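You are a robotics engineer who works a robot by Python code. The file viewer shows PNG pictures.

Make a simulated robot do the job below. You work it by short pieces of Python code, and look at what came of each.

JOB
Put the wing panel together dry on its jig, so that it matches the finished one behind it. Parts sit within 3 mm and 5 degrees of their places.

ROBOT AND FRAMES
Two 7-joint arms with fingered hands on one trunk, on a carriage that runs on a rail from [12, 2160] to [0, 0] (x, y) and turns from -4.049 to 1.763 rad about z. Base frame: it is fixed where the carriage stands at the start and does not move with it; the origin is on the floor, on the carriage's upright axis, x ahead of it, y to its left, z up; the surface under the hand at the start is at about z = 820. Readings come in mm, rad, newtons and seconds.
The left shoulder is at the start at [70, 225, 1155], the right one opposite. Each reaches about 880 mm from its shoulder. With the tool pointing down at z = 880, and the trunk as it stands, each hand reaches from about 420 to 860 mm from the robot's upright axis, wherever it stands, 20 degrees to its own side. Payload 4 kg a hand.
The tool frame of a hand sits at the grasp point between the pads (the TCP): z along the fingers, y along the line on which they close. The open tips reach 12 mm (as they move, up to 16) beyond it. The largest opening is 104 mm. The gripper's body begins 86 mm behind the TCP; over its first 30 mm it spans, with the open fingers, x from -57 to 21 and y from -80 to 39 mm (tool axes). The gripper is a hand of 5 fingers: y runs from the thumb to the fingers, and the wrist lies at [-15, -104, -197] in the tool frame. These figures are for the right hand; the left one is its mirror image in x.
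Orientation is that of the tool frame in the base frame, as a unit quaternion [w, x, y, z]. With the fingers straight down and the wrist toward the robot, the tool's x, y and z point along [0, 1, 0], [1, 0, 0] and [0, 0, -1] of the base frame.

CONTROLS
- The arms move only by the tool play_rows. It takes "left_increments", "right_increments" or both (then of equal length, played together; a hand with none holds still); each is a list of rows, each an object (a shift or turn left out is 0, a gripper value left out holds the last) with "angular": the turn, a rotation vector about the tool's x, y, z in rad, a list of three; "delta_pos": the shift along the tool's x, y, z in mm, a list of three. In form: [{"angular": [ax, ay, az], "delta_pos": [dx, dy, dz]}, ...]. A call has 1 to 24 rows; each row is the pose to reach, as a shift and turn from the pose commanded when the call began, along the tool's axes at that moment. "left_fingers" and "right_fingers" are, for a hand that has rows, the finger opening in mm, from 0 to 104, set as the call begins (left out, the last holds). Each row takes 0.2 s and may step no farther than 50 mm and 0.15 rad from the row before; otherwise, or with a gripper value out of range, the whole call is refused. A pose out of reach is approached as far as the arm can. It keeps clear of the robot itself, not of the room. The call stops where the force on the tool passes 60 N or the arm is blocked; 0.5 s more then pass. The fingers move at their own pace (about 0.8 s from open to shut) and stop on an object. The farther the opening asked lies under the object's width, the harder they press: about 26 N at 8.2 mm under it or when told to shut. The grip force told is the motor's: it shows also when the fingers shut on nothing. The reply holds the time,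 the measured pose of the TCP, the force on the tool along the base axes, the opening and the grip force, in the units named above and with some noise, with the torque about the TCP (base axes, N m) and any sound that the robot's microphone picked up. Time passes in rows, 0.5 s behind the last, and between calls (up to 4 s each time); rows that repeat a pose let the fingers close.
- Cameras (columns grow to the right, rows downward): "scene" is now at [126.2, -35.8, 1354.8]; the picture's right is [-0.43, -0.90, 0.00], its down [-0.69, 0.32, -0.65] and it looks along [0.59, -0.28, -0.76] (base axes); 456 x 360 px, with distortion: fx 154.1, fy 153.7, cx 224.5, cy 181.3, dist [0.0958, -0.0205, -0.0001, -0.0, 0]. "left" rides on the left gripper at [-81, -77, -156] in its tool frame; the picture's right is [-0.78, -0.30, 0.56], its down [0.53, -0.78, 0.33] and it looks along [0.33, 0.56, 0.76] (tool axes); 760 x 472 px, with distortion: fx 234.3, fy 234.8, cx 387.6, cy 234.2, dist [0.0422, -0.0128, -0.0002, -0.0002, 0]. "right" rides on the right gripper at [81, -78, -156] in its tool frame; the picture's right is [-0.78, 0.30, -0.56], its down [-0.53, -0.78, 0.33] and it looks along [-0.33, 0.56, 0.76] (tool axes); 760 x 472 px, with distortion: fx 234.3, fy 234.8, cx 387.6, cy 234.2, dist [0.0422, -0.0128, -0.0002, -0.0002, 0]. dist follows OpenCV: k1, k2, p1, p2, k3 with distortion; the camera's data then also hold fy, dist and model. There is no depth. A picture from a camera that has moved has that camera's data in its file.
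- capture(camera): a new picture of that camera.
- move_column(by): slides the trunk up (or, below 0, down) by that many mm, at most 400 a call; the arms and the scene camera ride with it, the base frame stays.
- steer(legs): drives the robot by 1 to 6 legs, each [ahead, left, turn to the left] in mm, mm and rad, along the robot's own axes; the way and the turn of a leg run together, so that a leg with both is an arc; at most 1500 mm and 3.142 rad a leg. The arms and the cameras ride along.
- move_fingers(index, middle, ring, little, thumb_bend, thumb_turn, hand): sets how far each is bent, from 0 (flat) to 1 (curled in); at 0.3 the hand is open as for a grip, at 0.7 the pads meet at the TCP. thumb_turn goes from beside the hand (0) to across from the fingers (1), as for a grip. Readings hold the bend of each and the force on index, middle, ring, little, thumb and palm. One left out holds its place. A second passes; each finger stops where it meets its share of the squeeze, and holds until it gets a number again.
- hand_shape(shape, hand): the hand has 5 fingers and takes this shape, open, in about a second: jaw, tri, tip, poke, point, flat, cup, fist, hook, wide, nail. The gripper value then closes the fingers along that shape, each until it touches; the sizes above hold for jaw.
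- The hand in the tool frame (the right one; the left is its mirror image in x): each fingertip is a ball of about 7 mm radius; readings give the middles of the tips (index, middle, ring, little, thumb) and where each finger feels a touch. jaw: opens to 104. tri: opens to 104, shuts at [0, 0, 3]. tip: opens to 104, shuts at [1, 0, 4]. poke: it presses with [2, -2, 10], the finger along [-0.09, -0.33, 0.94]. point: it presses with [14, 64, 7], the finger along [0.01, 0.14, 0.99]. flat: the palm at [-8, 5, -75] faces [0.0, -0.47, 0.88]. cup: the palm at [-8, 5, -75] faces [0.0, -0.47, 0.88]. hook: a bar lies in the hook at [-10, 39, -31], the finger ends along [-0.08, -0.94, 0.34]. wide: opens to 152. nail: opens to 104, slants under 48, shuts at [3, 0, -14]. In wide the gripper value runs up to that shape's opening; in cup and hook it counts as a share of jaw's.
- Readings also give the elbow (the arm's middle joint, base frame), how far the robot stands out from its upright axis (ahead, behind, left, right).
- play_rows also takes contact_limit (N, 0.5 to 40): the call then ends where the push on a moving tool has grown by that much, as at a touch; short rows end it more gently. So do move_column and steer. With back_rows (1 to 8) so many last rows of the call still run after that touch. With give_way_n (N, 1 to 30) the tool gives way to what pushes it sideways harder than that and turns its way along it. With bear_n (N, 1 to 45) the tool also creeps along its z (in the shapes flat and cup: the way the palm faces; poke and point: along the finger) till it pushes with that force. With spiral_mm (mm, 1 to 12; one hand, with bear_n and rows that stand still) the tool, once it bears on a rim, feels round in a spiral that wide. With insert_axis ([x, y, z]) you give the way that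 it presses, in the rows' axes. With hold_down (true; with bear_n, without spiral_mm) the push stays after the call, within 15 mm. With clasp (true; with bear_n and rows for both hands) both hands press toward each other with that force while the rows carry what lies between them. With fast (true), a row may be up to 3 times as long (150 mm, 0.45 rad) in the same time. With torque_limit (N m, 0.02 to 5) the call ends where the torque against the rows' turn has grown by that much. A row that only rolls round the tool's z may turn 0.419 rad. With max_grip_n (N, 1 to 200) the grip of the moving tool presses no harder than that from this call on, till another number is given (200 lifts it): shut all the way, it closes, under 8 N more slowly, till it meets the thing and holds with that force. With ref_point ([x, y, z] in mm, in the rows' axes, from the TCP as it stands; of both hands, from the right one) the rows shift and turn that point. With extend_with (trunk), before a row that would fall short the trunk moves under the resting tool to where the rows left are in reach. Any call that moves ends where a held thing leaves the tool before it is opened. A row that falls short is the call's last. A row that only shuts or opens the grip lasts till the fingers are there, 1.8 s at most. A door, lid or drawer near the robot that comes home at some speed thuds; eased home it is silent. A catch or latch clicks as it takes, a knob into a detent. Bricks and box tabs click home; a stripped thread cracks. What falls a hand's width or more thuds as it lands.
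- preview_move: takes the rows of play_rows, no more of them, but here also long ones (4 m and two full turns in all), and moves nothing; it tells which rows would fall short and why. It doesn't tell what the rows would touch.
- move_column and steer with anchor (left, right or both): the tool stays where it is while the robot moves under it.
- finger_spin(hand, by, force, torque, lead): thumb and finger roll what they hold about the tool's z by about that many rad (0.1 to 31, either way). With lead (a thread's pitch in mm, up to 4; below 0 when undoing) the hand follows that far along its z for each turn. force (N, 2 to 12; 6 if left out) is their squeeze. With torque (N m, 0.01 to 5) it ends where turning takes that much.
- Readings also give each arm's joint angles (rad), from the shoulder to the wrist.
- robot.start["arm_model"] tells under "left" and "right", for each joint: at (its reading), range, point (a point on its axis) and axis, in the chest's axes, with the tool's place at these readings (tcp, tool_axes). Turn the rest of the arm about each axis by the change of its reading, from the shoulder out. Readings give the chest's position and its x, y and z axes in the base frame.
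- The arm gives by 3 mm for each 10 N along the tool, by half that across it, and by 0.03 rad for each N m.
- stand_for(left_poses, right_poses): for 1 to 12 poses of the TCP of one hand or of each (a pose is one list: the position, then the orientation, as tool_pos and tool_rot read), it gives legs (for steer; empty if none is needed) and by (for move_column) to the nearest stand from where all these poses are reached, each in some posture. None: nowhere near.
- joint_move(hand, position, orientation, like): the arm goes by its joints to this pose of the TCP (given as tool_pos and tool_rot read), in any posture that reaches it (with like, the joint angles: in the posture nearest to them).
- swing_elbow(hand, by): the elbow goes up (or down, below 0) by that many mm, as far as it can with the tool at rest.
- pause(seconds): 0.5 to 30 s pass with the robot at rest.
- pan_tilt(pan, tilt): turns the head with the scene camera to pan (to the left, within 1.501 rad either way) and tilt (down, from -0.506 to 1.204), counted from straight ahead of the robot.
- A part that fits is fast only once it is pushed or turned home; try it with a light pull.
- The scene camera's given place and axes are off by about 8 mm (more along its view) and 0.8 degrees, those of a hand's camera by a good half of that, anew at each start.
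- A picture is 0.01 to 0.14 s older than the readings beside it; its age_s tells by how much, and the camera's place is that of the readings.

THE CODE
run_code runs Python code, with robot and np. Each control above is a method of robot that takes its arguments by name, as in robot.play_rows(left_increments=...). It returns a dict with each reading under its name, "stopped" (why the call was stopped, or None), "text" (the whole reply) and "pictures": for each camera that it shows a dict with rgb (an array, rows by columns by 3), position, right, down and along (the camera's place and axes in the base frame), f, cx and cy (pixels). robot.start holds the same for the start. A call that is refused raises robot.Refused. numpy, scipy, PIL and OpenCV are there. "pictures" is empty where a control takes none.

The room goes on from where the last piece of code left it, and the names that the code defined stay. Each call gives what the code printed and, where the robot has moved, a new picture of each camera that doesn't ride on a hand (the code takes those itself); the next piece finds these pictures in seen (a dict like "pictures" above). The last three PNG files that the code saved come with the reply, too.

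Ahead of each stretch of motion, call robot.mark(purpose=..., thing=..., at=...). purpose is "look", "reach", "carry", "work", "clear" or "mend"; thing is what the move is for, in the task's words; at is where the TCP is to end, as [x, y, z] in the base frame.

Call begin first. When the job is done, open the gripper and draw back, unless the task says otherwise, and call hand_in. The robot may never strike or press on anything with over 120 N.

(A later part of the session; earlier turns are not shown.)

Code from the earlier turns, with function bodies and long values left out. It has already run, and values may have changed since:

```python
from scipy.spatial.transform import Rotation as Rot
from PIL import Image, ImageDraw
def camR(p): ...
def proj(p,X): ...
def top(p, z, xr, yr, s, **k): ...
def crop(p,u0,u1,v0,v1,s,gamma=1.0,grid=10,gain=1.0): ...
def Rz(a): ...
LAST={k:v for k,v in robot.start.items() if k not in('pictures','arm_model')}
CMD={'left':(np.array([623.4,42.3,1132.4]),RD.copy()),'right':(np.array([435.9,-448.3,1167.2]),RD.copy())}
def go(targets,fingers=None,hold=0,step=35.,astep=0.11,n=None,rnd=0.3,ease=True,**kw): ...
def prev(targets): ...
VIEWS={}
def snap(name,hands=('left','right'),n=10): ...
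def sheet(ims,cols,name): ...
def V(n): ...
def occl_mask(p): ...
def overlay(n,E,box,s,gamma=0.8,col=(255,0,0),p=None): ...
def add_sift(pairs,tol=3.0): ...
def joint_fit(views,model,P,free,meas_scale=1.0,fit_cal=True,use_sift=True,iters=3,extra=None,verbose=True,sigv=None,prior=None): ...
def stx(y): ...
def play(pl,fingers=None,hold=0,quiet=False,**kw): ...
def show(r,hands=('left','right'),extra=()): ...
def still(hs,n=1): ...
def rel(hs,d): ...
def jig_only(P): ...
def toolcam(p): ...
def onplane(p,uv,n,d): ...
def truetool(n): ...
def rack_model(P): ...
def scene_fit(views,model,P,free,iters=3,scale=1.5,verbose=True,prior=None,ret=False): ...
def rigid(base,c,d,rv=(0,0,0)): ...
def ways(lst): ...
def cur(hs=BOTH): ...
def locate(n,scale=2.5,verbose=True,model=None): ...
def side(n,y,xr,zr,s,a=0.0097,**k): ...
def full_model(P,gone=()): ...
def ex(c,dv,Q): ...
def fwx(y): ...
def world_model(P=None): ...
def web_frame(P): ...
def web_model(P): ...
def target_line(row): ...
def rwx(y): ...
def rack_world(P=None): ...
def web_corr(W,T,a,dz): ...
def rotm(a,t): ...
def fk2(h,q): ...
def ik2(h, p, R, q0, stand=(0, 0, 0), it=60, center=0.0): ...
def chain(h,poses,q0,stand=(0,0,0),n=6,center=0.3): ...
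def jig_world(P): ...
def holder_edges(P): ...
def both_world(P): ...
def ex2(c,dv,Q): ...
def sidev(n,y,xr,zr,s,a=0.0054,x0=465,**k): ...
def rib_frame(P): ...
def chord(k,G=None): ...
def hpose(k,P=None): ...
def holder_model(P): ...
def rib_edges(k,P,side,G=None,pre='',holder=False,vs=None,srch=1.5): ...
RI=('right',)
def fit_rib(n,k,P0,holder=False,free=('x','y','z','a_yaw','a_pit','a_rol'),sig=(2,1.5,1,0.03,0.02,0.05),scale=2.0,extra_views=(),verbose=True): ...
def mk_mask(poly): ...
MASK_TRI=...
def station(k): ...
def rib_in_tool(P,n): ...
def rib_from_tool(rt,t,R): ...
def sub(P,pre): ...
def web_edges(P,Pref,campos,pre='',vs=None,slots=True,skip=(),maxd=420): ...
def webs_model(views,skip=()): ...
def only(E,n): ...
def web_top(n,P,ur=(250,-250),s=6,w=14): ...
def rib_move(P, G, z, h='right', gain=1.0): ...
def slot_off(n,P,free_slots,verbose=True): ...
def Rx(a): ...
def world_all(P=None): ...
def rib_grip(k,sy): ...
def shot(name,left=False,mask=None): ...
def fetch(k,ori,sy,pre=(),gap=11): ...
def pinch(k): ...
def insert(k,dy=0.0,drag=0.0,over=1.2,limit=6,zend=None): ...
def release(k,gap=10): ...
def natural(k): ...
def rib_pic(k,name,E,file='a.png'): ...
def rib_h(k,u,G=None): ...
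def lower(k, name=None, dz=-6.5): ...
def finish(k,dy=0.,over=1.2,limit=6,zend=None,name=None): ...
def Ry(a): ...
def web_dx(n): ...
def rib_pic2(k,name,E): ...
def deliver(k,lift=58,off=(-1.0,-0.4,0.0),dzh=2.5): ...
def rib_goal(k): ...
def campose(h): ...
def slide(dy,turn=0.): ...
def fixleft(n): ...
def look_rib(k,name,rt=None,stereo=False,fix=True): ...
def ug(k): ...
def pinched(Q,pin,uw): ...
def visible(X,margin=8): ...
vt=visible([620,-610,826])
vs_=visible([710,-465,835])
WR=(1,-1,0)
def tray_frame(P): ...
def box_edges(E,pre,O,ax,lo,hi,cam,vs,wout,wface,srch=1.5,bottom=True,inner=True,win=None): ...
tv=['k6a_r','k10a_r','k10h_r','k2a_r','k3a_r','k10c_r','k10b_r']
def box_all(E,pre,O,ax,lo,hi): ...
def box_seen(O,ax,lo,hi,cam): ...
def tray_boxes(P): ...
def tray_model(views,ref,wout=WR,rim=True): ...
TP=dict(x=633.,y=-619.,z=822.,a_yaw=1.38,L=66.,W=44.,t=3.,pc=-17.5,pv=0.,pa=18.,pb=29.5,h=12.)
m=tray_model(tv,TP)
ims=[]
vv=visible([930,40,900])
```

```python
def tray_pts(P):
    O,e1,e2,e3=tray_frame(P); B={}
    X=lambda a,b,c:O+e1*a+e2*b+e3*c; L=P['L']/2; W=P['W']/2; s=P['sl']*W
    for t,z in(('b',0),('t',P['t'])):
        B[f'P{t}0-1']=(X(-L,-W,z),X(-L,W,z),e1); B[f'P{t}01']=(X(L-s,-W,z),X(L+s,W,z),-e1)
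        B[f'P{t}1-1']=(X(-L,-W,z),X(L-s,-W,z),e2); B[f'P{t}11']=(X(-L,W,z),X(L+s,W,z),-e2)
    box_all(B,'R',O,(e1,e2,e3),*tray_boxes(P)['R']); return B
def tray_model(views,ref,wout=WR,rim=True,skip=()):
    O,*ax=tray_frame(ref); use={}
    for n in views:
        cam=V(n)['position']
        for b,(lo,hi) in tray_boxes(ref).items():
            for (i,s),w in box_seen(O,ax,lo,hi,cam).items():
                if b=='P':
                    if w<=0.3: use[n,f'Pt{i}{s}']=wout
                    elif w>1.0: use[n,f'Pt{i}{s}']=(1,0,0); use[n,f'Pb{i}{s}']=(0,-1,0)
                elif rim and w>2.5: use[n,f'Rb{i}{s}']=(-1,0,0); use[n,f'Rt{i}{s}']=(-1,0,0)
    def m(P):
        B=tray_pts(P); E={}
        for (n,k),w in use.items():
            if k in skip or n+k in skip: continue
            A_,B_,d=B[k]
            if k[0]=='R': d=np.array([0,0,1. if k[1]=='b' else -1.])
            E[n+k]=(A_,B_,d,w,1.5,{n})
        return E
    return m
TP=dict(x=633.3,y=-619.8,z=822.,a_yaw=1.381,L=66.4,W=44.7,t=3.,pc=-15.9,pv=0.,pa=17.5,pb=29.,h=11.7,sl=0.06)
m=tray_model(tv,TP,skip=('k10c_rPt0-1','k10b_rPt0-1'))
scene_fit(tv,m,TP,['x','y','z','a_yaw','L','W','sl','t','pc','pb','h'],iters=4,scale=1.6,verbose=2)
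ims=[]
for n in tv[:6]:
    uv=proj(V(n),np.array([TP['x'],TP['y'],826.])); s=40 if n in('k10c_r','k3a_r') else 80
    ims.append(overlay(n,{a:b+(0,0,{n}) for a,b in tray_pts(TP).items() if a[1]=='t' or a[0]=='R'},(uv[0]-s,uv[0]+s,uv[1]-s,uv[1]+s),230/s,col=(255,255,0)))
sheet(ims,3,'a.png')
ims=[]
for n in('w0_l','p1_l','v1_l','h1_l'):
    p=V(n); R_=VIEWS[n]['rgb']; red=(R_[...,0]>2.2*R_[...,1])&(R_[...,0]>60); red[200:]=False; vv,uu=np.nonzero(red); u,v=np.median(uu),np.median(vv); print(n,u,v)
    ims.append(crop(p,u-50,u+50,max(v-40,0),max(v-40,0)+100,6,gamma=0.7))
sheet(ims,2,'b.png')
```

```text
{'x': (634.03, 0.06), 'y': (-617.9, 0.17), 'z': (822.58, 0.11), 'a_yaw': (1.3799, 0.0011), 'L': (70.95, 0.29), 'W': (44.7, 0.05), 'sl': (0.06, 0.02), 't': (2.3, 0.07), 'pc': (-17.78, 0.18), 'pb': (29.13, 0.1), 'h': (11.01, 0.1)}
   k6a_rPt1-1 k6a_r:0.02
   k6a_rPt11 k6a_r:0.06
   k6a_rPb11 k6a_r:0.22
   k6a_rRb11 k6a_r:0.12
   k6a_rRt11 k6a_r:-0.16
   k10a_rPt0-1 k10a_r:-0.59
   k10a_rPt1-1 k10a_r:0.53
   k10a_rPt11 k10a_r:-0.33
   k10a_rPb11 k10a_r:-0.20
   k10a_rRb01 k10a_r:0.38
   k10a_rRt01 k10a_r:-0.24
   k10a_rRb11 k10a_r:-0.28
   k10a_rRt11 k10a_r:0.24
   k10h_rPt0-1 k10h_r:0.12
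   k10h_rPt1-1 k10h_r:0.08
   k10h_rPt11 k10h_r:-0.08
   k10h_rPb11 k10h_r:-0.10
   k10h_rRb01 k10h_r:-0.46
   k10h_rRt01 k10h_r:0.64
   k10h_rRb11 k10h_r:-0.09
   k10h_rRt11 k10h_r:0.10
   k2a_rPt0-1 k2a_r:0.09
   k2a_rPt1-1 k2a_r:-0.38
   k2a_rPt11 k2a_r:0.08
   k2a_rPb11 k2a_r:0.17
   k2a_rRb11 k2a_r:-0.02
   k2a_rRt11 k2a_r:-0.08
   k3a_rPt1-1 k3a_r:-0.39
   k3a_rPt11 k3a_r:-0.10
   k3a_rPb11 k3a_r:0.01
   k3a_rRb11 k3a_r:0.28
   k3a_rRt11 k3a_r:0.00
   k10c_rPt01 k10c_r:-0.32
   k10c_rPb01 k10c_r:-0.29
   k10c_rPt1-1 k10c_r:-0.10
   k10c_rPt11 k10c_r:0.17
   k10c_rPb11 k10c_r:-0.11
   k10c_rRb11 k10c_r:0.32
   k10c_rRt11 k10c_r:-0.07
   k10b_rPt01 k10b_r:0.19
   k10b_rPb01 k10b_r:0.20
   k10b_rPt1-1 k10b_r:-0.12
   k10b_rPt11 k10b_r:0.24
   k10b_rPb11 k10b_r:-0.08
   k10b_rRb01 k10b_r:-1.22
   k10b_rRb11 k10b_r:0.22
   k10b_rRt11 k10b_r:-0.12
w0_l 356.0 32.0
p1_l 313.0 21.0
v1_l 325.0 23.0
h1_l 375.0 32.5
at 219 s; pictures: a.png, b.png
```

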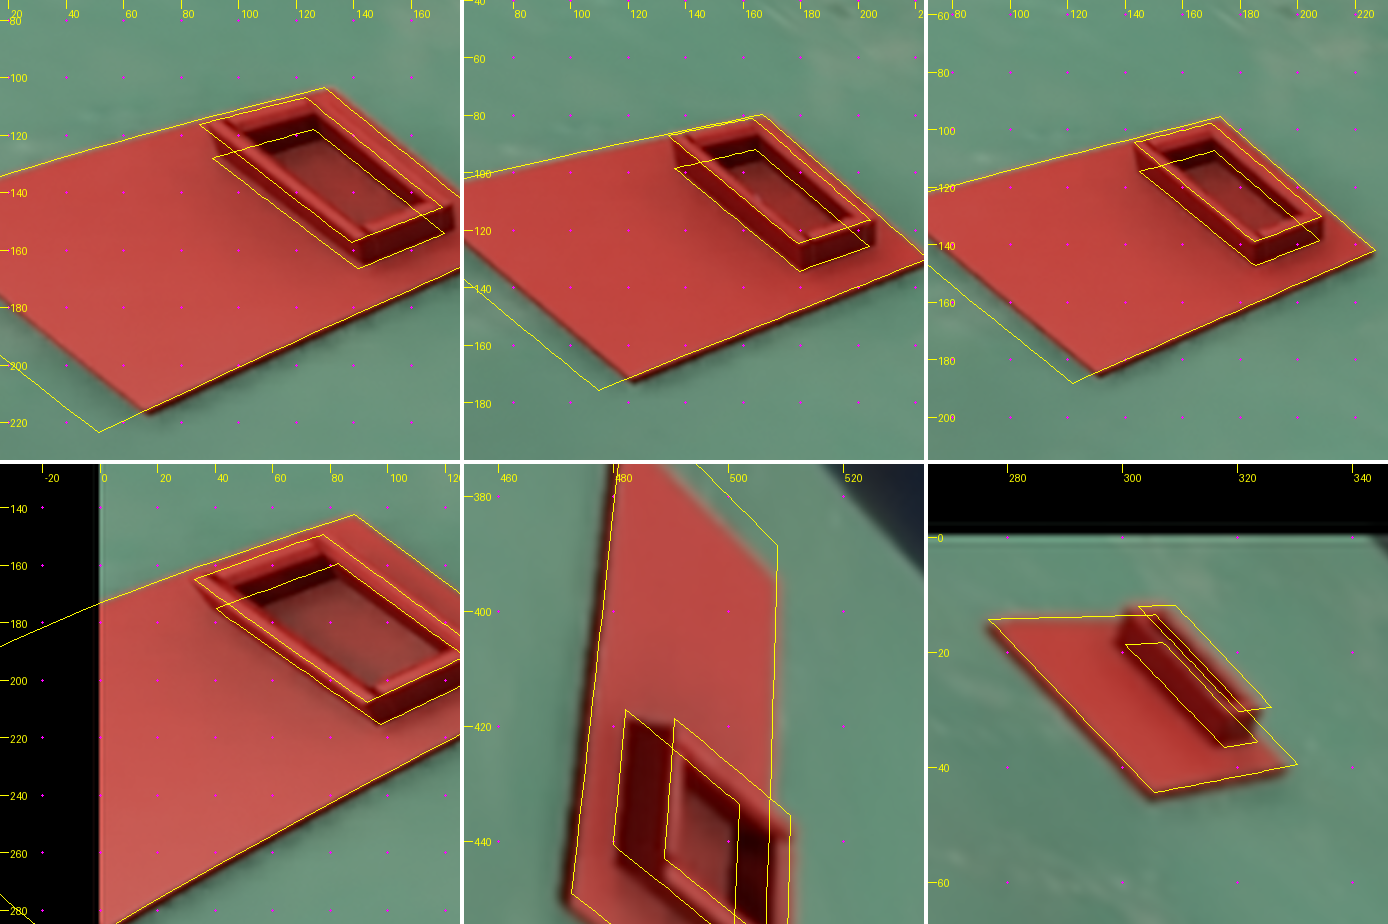

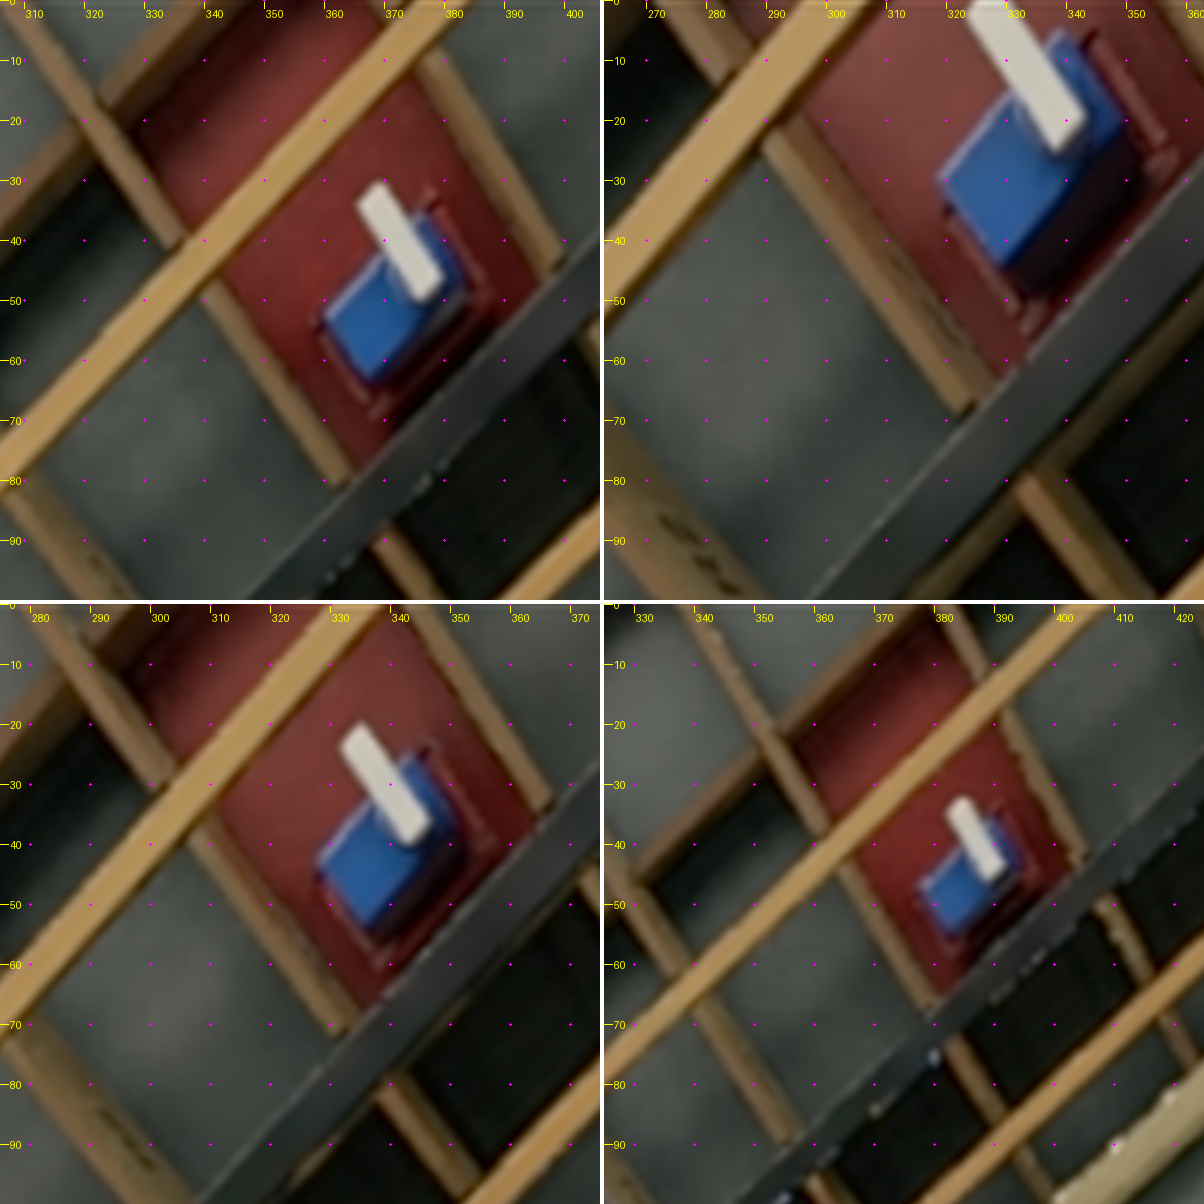

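```python
def tray_model(views,ref,wout=WR,rim=True,skip=()):
    O,*ax=tray_frame(ref); use={}
    for n in views:
        cam=V(n)['position']
        for b,(lo,hi) in tray_boxes(ref).items():
            for (i,s),w in box_seen(O,ax,lo,hi,cam).items():
                if b=='P':
                    if w<=0.: use[n,f'Pt{i}{s}']=wout
                    elif w<=1.0: use[n,f'Pb{i}{s}']=(0,-1,0)
                    else: use[n,f'Pt{i}{s}']=(1,0,0); use[n,f'Pb{i}{s}']=(0,-1,0)
                elif rim and w>2.5: use[n,f'Rb{i}{s}']=(-1,0,0); use[n,f'Rt{i}{s}']=(-1,0,0)
    def m(P):
        B=tray_pts(P); E={}
        for (n,k),w in use.items():
            if k in skip or n+k in skip: continue
            A_,B_,d=B[k]
            if k[0]=='R': d=np.array([0,0,1. if k[1]=='b' else -1.])
            E[n+k]=(A_,B_,d,w,1.5,{n})
        return E
    return m
TP=dict(x=633.3,y=-619.8,z=822.4,a_yaw=1.381,L=66.4,W=44.7,t=2.5,pc=-15.9,pv=0.,pa=17.5,pb=29.,h=11.3,sl=0.06)
tv=['k6a_r','k10a_r','k10h_r','k2a_r','k3a_r']; m=tray_model(tv,TP)
scene_fit(tv,m,TP,['x','y','z','a_yaw','L','W','sl','t','pc','pb','h'],iters=4,scale=1.6)
ims=[]
for n in tv[:4]:
    uv=proj(V(n),np.array([TP['x'],TP['y'],826.])); s=80
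    ims.append(overlay(n,{a:b for a,b in tray_pts(TP).items() if a[1]=='t' or a[0]=='R'},(uv[0]-s,uv[0]+s,uv[1]-s,uv[1]+s),330/s,col=(255,255,0)))
sheet(ims,2,'a.png')
O,e1,e2,e3=tray_frame(TP); rim=O+e1*TP['pc']+e3*(TP['t']+8.5); print(rim)
Rg0=np.array([-e2,-e1,-e3]).T; print(np.linalg.det(Rg0))
for pit in(0,0.15,0.3):
    Rg=Rot.from_rotvec(-e1*pit).as_matrix()@Rg0; Rpl=Ry(0.25)@Rz(-0.0052-TP['a_yaw'])@Rg
    print(pit,'wrist',(Rg@[-15,-104,-197]).round(0),(Rpl@[-15,-104,-197]).round(0))
    q=chain('right',[(rim+[0,0,80],Rg),(rim+[0,0,3],Rg),(rim+[0,0,80],Rg),((rim+[462,28,858])/2+[0,0,80],Rz(-0.7)@Rg),([462,28,915],Rpl),([462,28,860],Rpl)],LAST['right_joint angles'])
```

```text
{'x': (633.64, 0.06), 'y': (-620.43, 0.06), 'z': (822.48, 0.11), 'a_yaw': (1.38, 0.0012), 'L': (65.97, 0.08), 'W': (44.75, 0.05), 'sl': (0.06, 0.01), 't': (2.24, 0.08), 'pc': (-15.32, 0.11), 'pb': (29.17, 0.1), 'h': (11.0, 0.11)}
[ 630.73309949 -635.47231407  833.21435118]
1.0
0 wrist [  5. 105. 197.] [150.  14. 165.]
   [ 630.73309949 -635.47231407  913.21435118] [ 1.63  0.75 -2.01  0.58 -1.86  1.41 -1.48] err 0.0 elbow [ 331. -444. 1161.] margin 0.54
   [ 630.73309949 -635.47231407  836.21435118] [ 1.45  0.67 -1.99  0.41 -1.82  1.29 -1.48] err 0.0 elbow [ 345. -422. 1114.] margin 0.38
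   [ 630.73309949 -635.47231407  913.21435118] [ 1.63  0.75 -2.01  0.58 -1.86  1.41 -1.48] err 0.0 elbow [ 331. -444. 1161.] margin 0.54
   [ 546.36654975 -303.73615704  925.60717559] [ 1.88  0.53 -2.23  1.3  -1.2   1.83 -0.07] err 0.0 elbow [ 361. -382. 1236.] margin 0.18
   [462.  28. 915.] [ 1.67 -0.07 -2.08  0.92 -0.48  1.82  0.87] err 0.0 elbow [ 407. -184. 1179.] margin 0.18
   [462.  28. 860.] [ 1.55 -0.09 -2.08  0.85 -0.56  1.8   0.83] err 0.0 elbow [ 407. -176. 1139.] margin 0.21
0.15 wrist [-24. 111. 193.] [149.  44. 161.]
   [ 630.73309949 -635.47231407  913.21435118] [ 1.68  0.9  -2.01  0.86 -1.96  1.34 -1.26] err 0.0 elbow [ 296. -479. 1171.] margin 0.55
   [ 630.73309949 -635.47231407  836.21435118] [ 1.52  0.84 -2.02  0.76 -1.94  1.21 -1.21] err 0.0 elbow [ 310. -466. 1134.] margin 0.55
   [ 630.73309949 -635.47231407  913.21435118] [ 1.68  0.9  -2.01  0.86 -1.96  1.34 -1.26] err 0.0 elbow [ 296. -479. 1171.] margin 0.55
   [ 546.36654975 -303.73615704  925.60717559] [ 1.9   0.52 -2.24  1.4  -1.28  1.81  0.08] err 0.0 elbow [ 361. -380. 1241.] margin 0.2
   [462.  28. 915.] [ 1.64 -0.16 -2.09  0.81 -0.53  1.94  0.94] err 0.0 elbow [ 403. -153. 1170.] margin 0.07
   [462.  28. 860.] [ 1.52 -0.19 -2.09  0.72 -0.63  1.91  0.89] err 0.0 elbow [ 400. -144. 1129.] margin 0.09
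0.3 wrist [-52. 116. 184.] [147.  72. 152.]
   [ 630.73309949 -635.47231407  913.21435118] [ 1.7   1.   -2.01  1.05 -2.07  1.27 -1.07] err 0.0 elbow [ 268. -502. 1172.] margin 0.56
   [ 630.73309949 -635.47231407  836.21435118] [ 1.54  0.95 -2.02  0.97 -2.07  1.13 -0.98] err 0.0 elbow [ 283. -490. 1140.] margin 0.54
   [ 630.73309949 -635.47231407  913.21435118] [ 1.7   1.   -2.01  1.05 -2.07  1.27 -1.07] err 0.0 elbow [ 268. -502. 1172.] margin 0.56
   [ 546.36654975 -303.73615704  925.60717559] [ 1.91  0.5  -2.25  1.47 -1.37  1.8   0.23] err 0.0 elbow [ 363. -374. 1244.] margin 0.21
   [462.  28. 915.] [ 1.73 -0.38 -2.55  0.68 -0.2   1.99  0.81] err 8.5 elbow [ 380.  -88. 1188.] margin 0.02
   [462.  28. 860.] [ 1.56 -0.37 -2.48  0.56 -0.36  1.99  0.81] err 0.2 elbow [ 382.  -90. 1136.] margin 0.02
at 219 s; pictures: a.png
```

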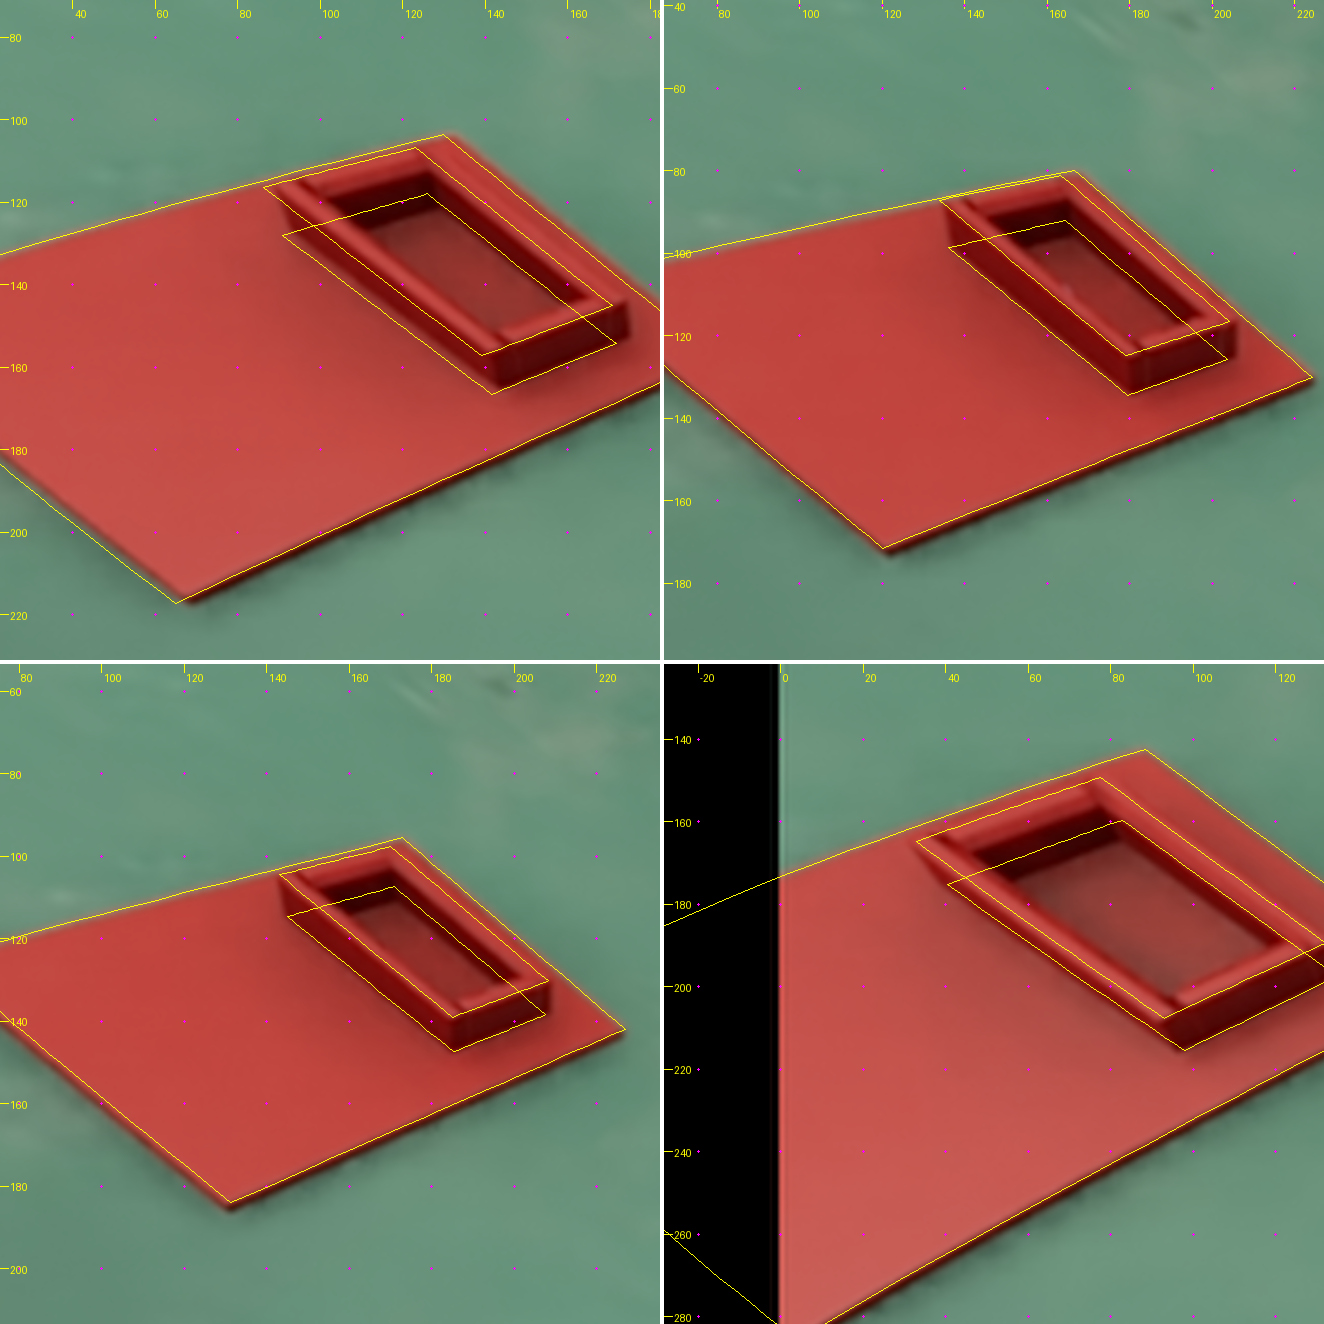

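```python
p,R=CMD['right']; robot.mark(purpose='clear',thing='rib 10',at=[float(p[0]),float(p[1]),912.])
r=play({'right':[(p+[0,0,z],R) for z in(1.0,2.5,8,20,40,54,57)]},fingers={'right':8})
snap('k10d',RI); VIEWS['k10d_r']['free']=MASK_TRI; locate('k10d_r',model=world_all)
Rg=Rot.from_rotvec(-e1*0.07).as_matrix()@Rg0; rim=np.array([630.7,-635.7,833.2])
robot.mark(purpose='reach',thing='servo tray',at=list(map(float,rim+[0,0,3])))
old=dict(CMD); r=slide(-81)
CMD['left']=(np.array([470.,340.,960.]),old['left'][1]); CMD['right']=(old['right'][0]-[2.0,80.7,0],old['right'][1]); show(r)
Ek={}
for k in(8,9,10):
    G,zt=rib_goal(k); Ek.update(rib_edges(k,dict(G,y=G['y']+0.2,z=834.5),1,None,str(k)))
overlay('k10d_r',Ek,(230,490,200,440),4.5,gamma=0.7).save('a.png')
```

```text
t 220.4 stopped: None
  right [454.0, -296.4, 912.7] cmd [ 454.7 -295.5  911.6] rot [-0.002 -0.004  0.   ] F [-0.2, 0.2, -0.8] T [-0.01, 0.03, 0.0] gap 7.5 grip 0.1 ff [0.0, 0.0, 0.0, 0.0, 0.1, 0.0]
k10d right cam in tool [  81.5  -78.1 -153.8] cam-cmd [  80.2  -77.2 -155.1] [ 0.6693 -0.673  -2.5094]
k10d_r dv [-0.2 -0.3 -1.1] [ 0.5 -2.8  2.5] tool [ 454.09 -296.11  911.82] -cmd [-0.58 -0.56  0.23] [-0.0017  0.0011  0.0003] edges 23 med 0.16
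moved [  0.4 -80.7  -1.4] yaw -0.0025 [1.9, -0.2, 0.004] None
t 222.1 stopped: None
  left [468.8, 341.2, 958.9] cmd [471.  340.5 958.6] rot [-0.004 -0.001  0.007] F [0.9, -0.1, -0.9] T [0.0, 0.06, 0.03] gap 10.0 grip 0.1 ff [0.0, 0.0, 0.1, 0.0, 0.0, 0.1]
  right [453.5, -375.4, 911.5] cmd [ 453.3 -376.5  910.2] rot [-0.002 -0.004  0.003] F [0.1, 0.3, -0.4] T [-0.01, -0.04, 0.02] gap 7.5 grip 0.0 ff [0.1, 0.0, 0.0, 0.1, 0.0, 0.0]
t 222.1 stopped: None
  left [468.8, 341.2, 958.9] cmd [470. 340. 960.] rot [-0.004 -0.002  0.004] F [0.9, -0.1, -0.9] T [0.0, 0.06, 0.03] gap 10.0 grip 0.1 ff [0.0, 0.0, 0.1, 0.0, 0.0, 0.1]
  right [453.5, -375.4, 911.5] cmd [ 452.7 -376.2  911.6] rot [-0.002 -0.004  0.   ] F [0.1, 0.3, -0.4] T [-0.01, -0.04, 0.02] gap 7.5 grip 0.0 ff [0.1, 0.0, 0.0, 0.1, 0.0, 0.0]
at 222 s; pictures: scene, a.png
```

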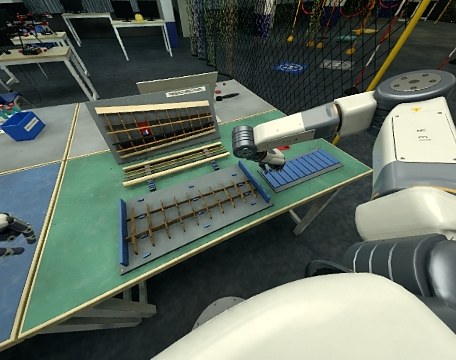

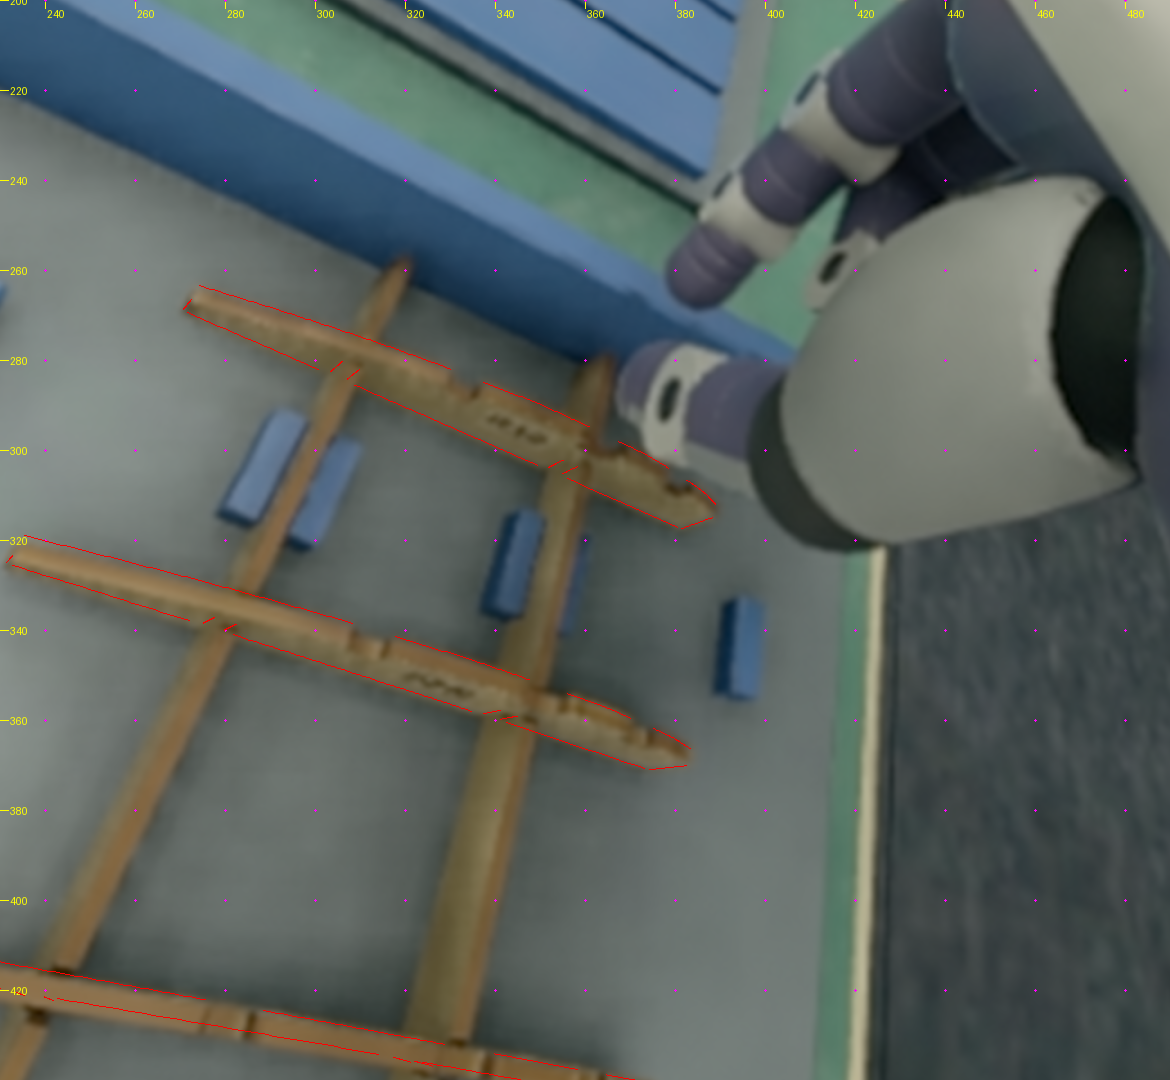

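```python
hov=rim+[0,0,3.5+16]
r=prev({'right':[(rim+[-20,30,55],Rg),(hov,Rg),(rim+[0,0,3],Rg)]}); assert 'short' not in r['text']
r=go({'right':[(rim+[-12,18,52],Rg),(hov,Rg)]},fingers={'right':28},step=40,rnd=0.45); print(r['right_fingertips'],r['right_joint angles'])
snap('t0',RI); n='t0_r'; VIEWS[n]['free']=MASK_TRI
locate(n,model=world_all)
overlay(n,{a:b for a,b in tray_pts(TP).items() if a[1]=='t' or a[0]=='R'},(280,480,200,400),6,col=(255,255,0)).save('a.png')
Image.fromarray(np.clip(VIEWS[n]['rgb'],0,255).astype(np.uint8)).resize((1520,944),Image.LANCZOS).save('b.png')
```

```text
every row is in reach
right fingertips at the last pose, as now bent (base frame): [[631.0, -647.0, 833.0], [621.0, -631.0, 884.0], [605.0, -623.0, 891.0], [593.0, -620.0, 896.0], [635.0, -624.0, 834.0]]
t 224.9 stopped: None
  right [632.9, -636.8, 854.1] cmd [ 630.7 -635.7  852.7] rot [-0.001 -0.    -0.002] F [0.4, -0.5, 0.0] T [0.01, 0.01, 0.0] gap 26.0 grip 0.0 ff [0.0, 0.0, 0.1, 0.1, 0.1, 0.0]
[[1.0, 20.9, 4.0], [-8.1, -3.2, -48.2], [-25.9, -6.9, -55.6], [-37.1, -7.6, -62.1], [0.0, -21.2, 3.6]] [1.543, 0.768, -2.063, 0.623, -1.836, 1.265, -1.346]
t0 right cam in tool [  80.5  -77.7 -157.3] cam-cmd [  83.   -77.1 -158.5] [ 0.6727 -0.6713 -2.5088]
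t0_r dv [-1.6  0.4 17.5] [  0.5 -24.2  13.3] tool [ 622.26 -645.49  843.25] -cmd [-8.44 -9.79 -9.45] [-0.004   0.0275  0.0002] edges 8 med 0.27
at 225 s; pictures: scene, a.png, b.png
```

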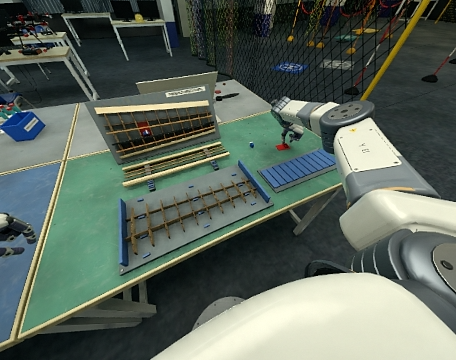

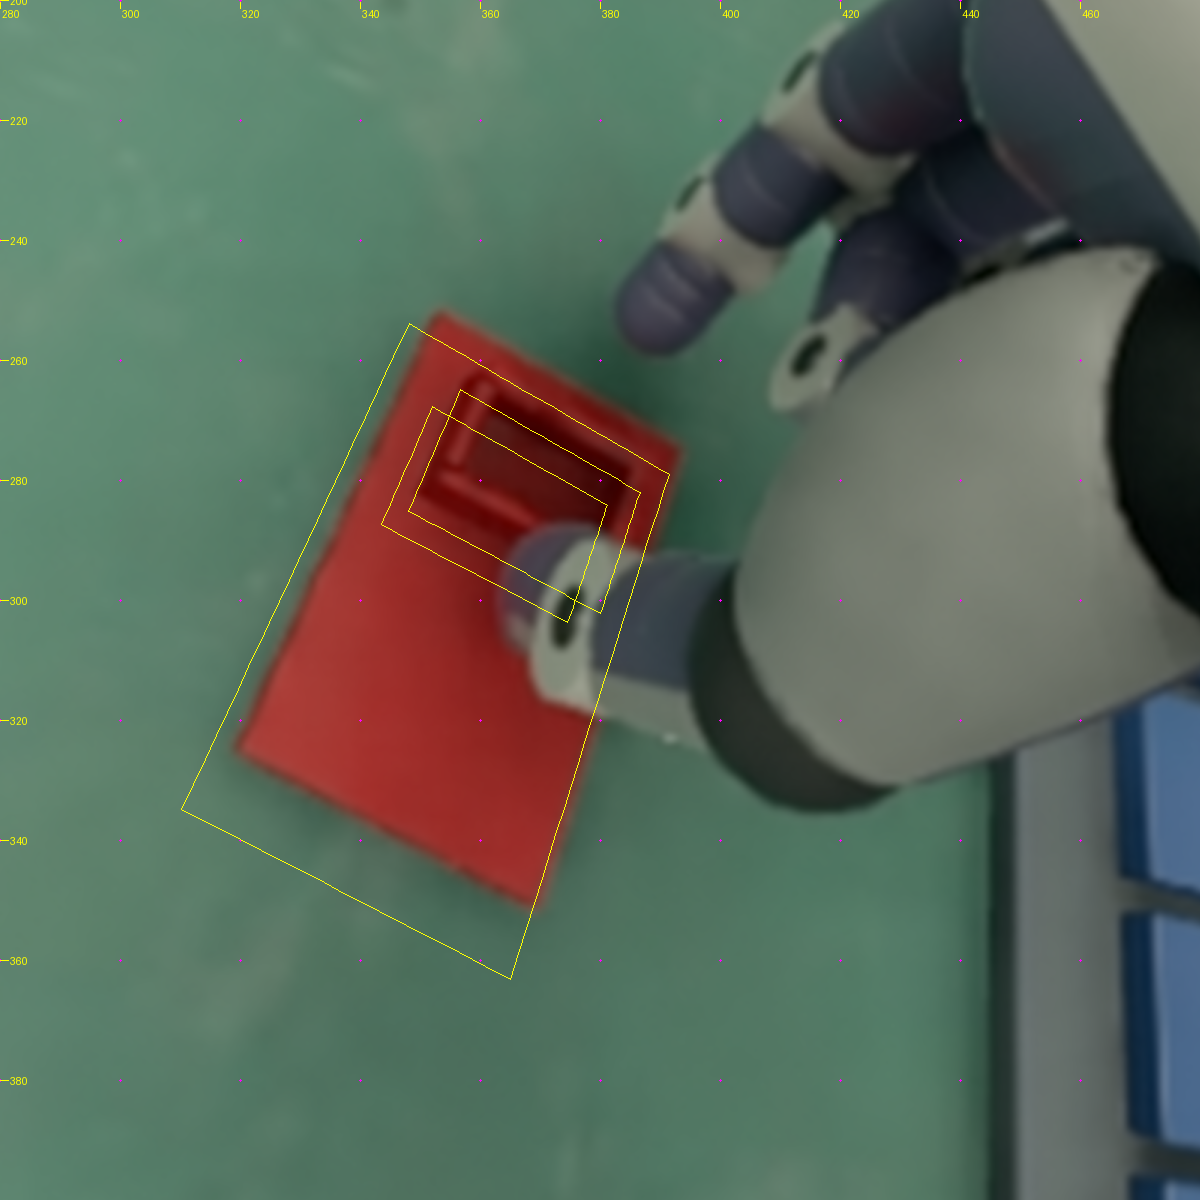

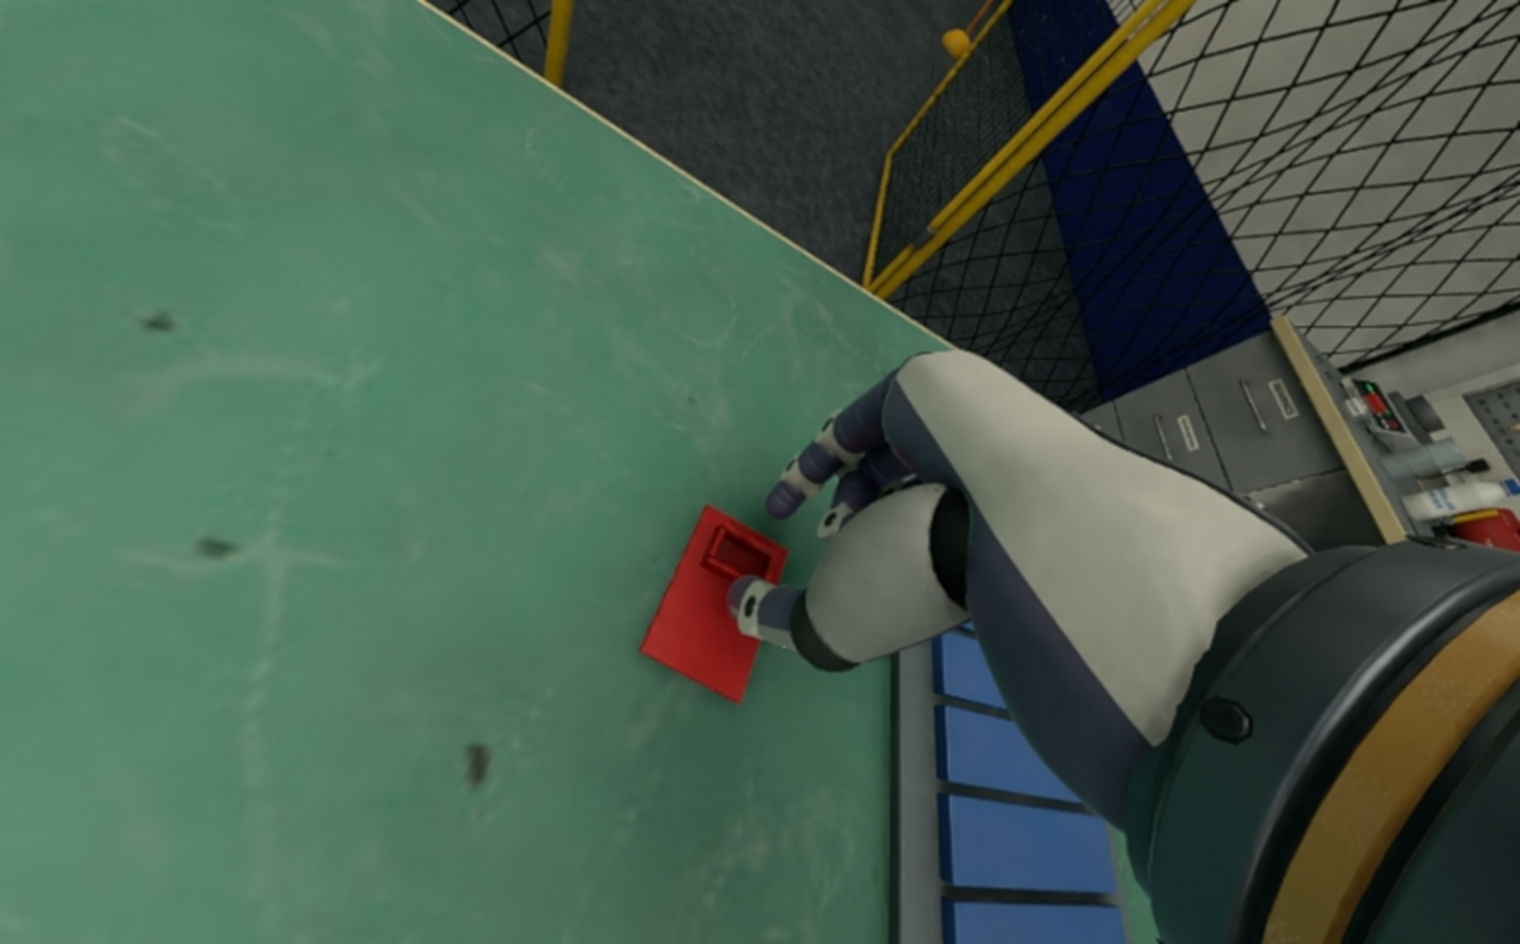

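```python
VIEWS[n]['dv']=np.zeros(6)
def fit_tray(n,P0,free=('x','y','a_yaw'),scale=3,wout=WR,skip=(),verbose=True,views=None,prior=None):
    P=dict(P0); vs=views or [n]; m=tray_model(vs,P0,wout=wout,skip=skip); scene_fit(vs,m,P,list(free),iters=4,scale=scale,verbose=verbose,prior=prior); return P
def tray_pic(n,P,box=(280,480,200,400),s=6,file='a.png'):
    overlay(n,{a:b for a,b in tray_pts(P).items() if a[1]=='t' or a[0]=='R'},box,s,col=(255,255,0)).save(file)
T0=fit_tray(n,TP,verbose=2); t,R=truetool(n); print(t,CMD['right'][0])
O,e1,e2,e3=tray_frame(T0); rm=O+e1*(T0['pc']-0.2)+e3*T0['h']; print('rim top centre in tool',R.T@(rm-t),'base',rm-t)
tray_pic(n,T0)
```

```text
{'x': (636.03, 0.1), 'y': (-620.69, 0.11), 'a_yaw': (1.3737, 0.0064)}
   t0_rPt0-1 t0_r:-0.77
   t0_rPb01 t0_r:-0.73
   t0_rPb1-1 t0_r:-0.12
   t0_rPt11 t0_r:-0.79
   t0_rRb01 t0_r:0.11
   t0_rRt01 t0_r:-0.17
[ 631.9388774  -636.85330722  855.36354796] [ 630.7 -635.7  852.7]
rim top centre in tool [-0.68550384 -1.1475843  21.89414221] base [  1.05011491   0.94230082 -21.88948735]
at 225 s; pictures: a.png
```

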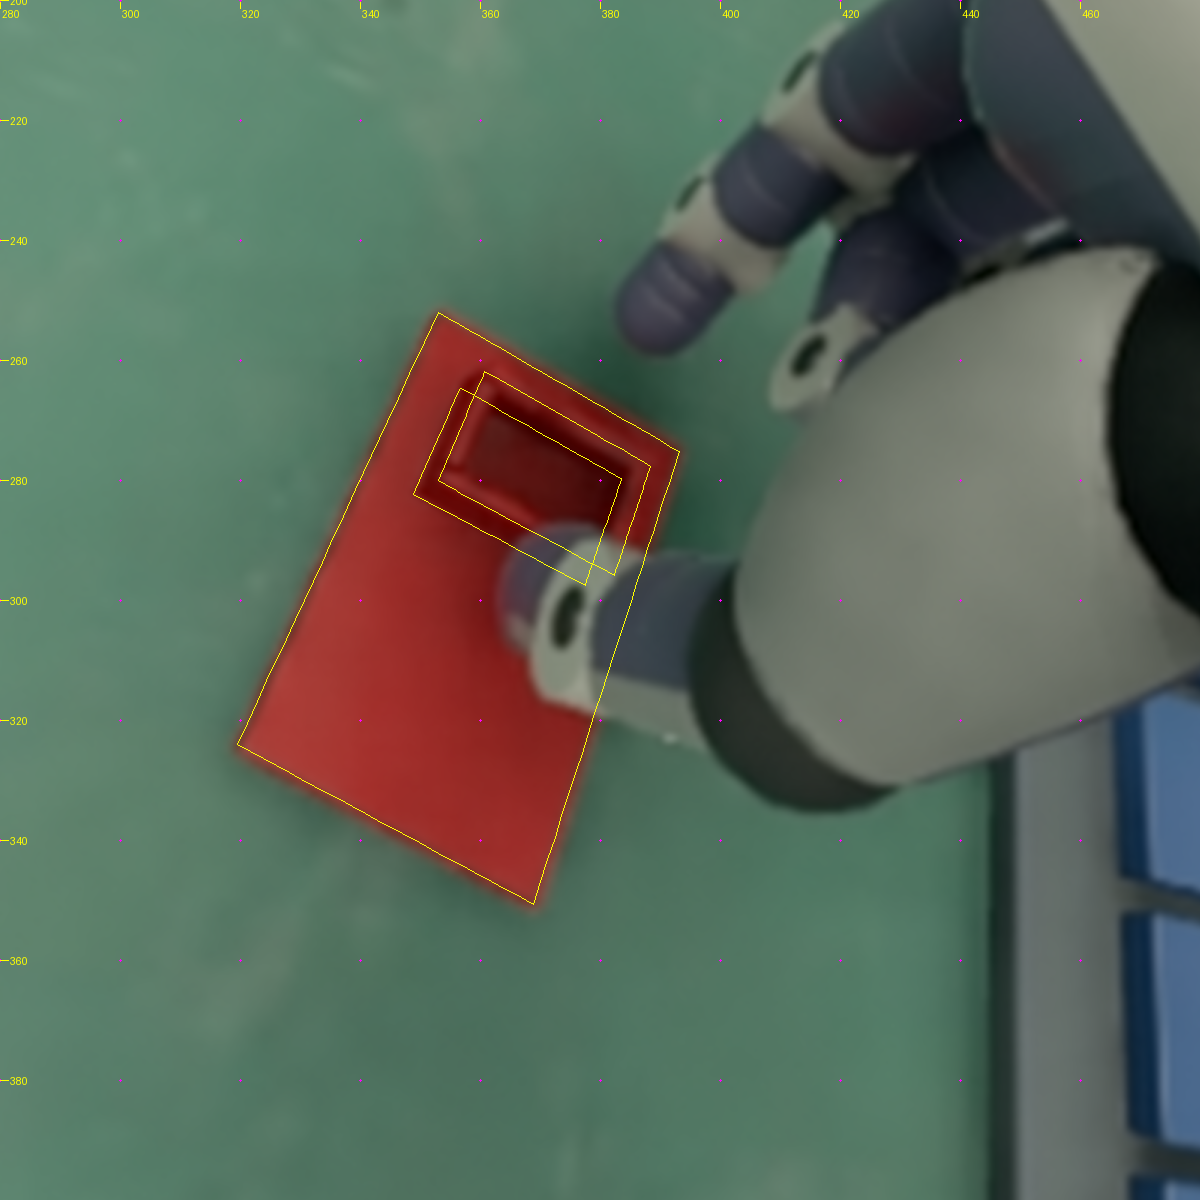

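```python
g=np.array([631.7,-634.7,0.])
r=play({'right':[(g+[0,0,z],Rg) for z in(847.5,843,839.5,837.5,836,834.5,833.5)]},contact_limit=3)
print(r['right_touch'] if 'right_touch' in r else None)
```

```text
t 226.7 stopped: None
  right [633.4, -634.1, 835.6] cmd [ 631.7 -634.7  833.5] rot [-0.004 -0.004 -0.002] F [0.8, -0.9, 2.1] T [0.05, -0.04, 0.0] gap 26.2 grip 0.2 ff [0.1, 0.1, 0.0, 0.0, 1.5, 0.0]
  * right_touch [None, None, None, None, [-0.6, -23.0, 11.6]]
[None, None, None, None, [-0.6, -23.0, 11.6]]
at 227 s; pictures: scene
```

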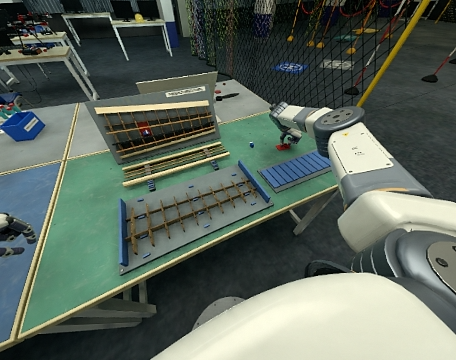

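```python
robot.mark(purpose='carry',thing='servo tray',at=[462.,28.4,860.])
p,R=CMD['right']
r=play({'right':[(p+[0,0,0.4],R)]*2},fingers={'right':0},max_grip_n=7.0); print(r['right_fingertips'])
snap('t1',RI); n='t1_r'; VIEWS[n]['free']=MASK_TRI; VIEWS[n]['dv']=np.zeros(6)
t,R=truetool(n); print(t)
T1=fit_tray(n,dict(T0,x=T0['x']-0.5),verbose=2,scale=3); tray_pic(n,T1)
O,e1,e2,e3=tray_frame(T1); rm=O+e1*(T1['pc']-0.2)+e3*T1['h']; print('rim top centre in tool',R.T@(rm-t))
```

```text
t 227.9 stopped: None
  right [633.8, -636.3, 834.1] cmd [ 631.7 -634.7  833.9] rot [-0.004 -0.004 -0.002] F [1.1, -0.4, 0.7] T [0.02, -0.02, -0.06] gap 16.8 grip 7.1 ff [6.5, 0.0, 0.0, 0.1, 6.4, 0.0]
  * right_touch [[1.5, 10.4, 3.6], None, None, None, [1.5, -9.1, 4.2]]
[[0.5, 15.8, 3.3], [-7.7, -3.1, -50.2], [-24.7, -7.2, -57.2], [-36.2, -7.5, -63.6], [0.4, -13.3, 2.9]]
t1 right cam in tool [  80.5  -78.9 -156.9] cam-cmd [  82.3  -78.1 -157. ] [ 0.6706 -0.6745 -2.5087]
[ 632.83581003 -635.16631829  835.07212118]
{'x': (636.28, 0.07), 'y': (-618.83, 0.07), 'a_yaw': (1.3827, 0.0044)}
   t1_rPb01 t1_r:-0.04
   t1_rPb1-1 t1_r:-0.14
   t1_rPt11 t1_r:-0.40
   t1_rRb01 t1_r:0.82
   t1_rRb1-1 t1_r:0.04
   t1_rRt1-1 t1_r:0.05
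rim top centre in tool [ 0.20704879 -1.17394911  1.61380342]
at 228 s; pictures: scene, a.png
```

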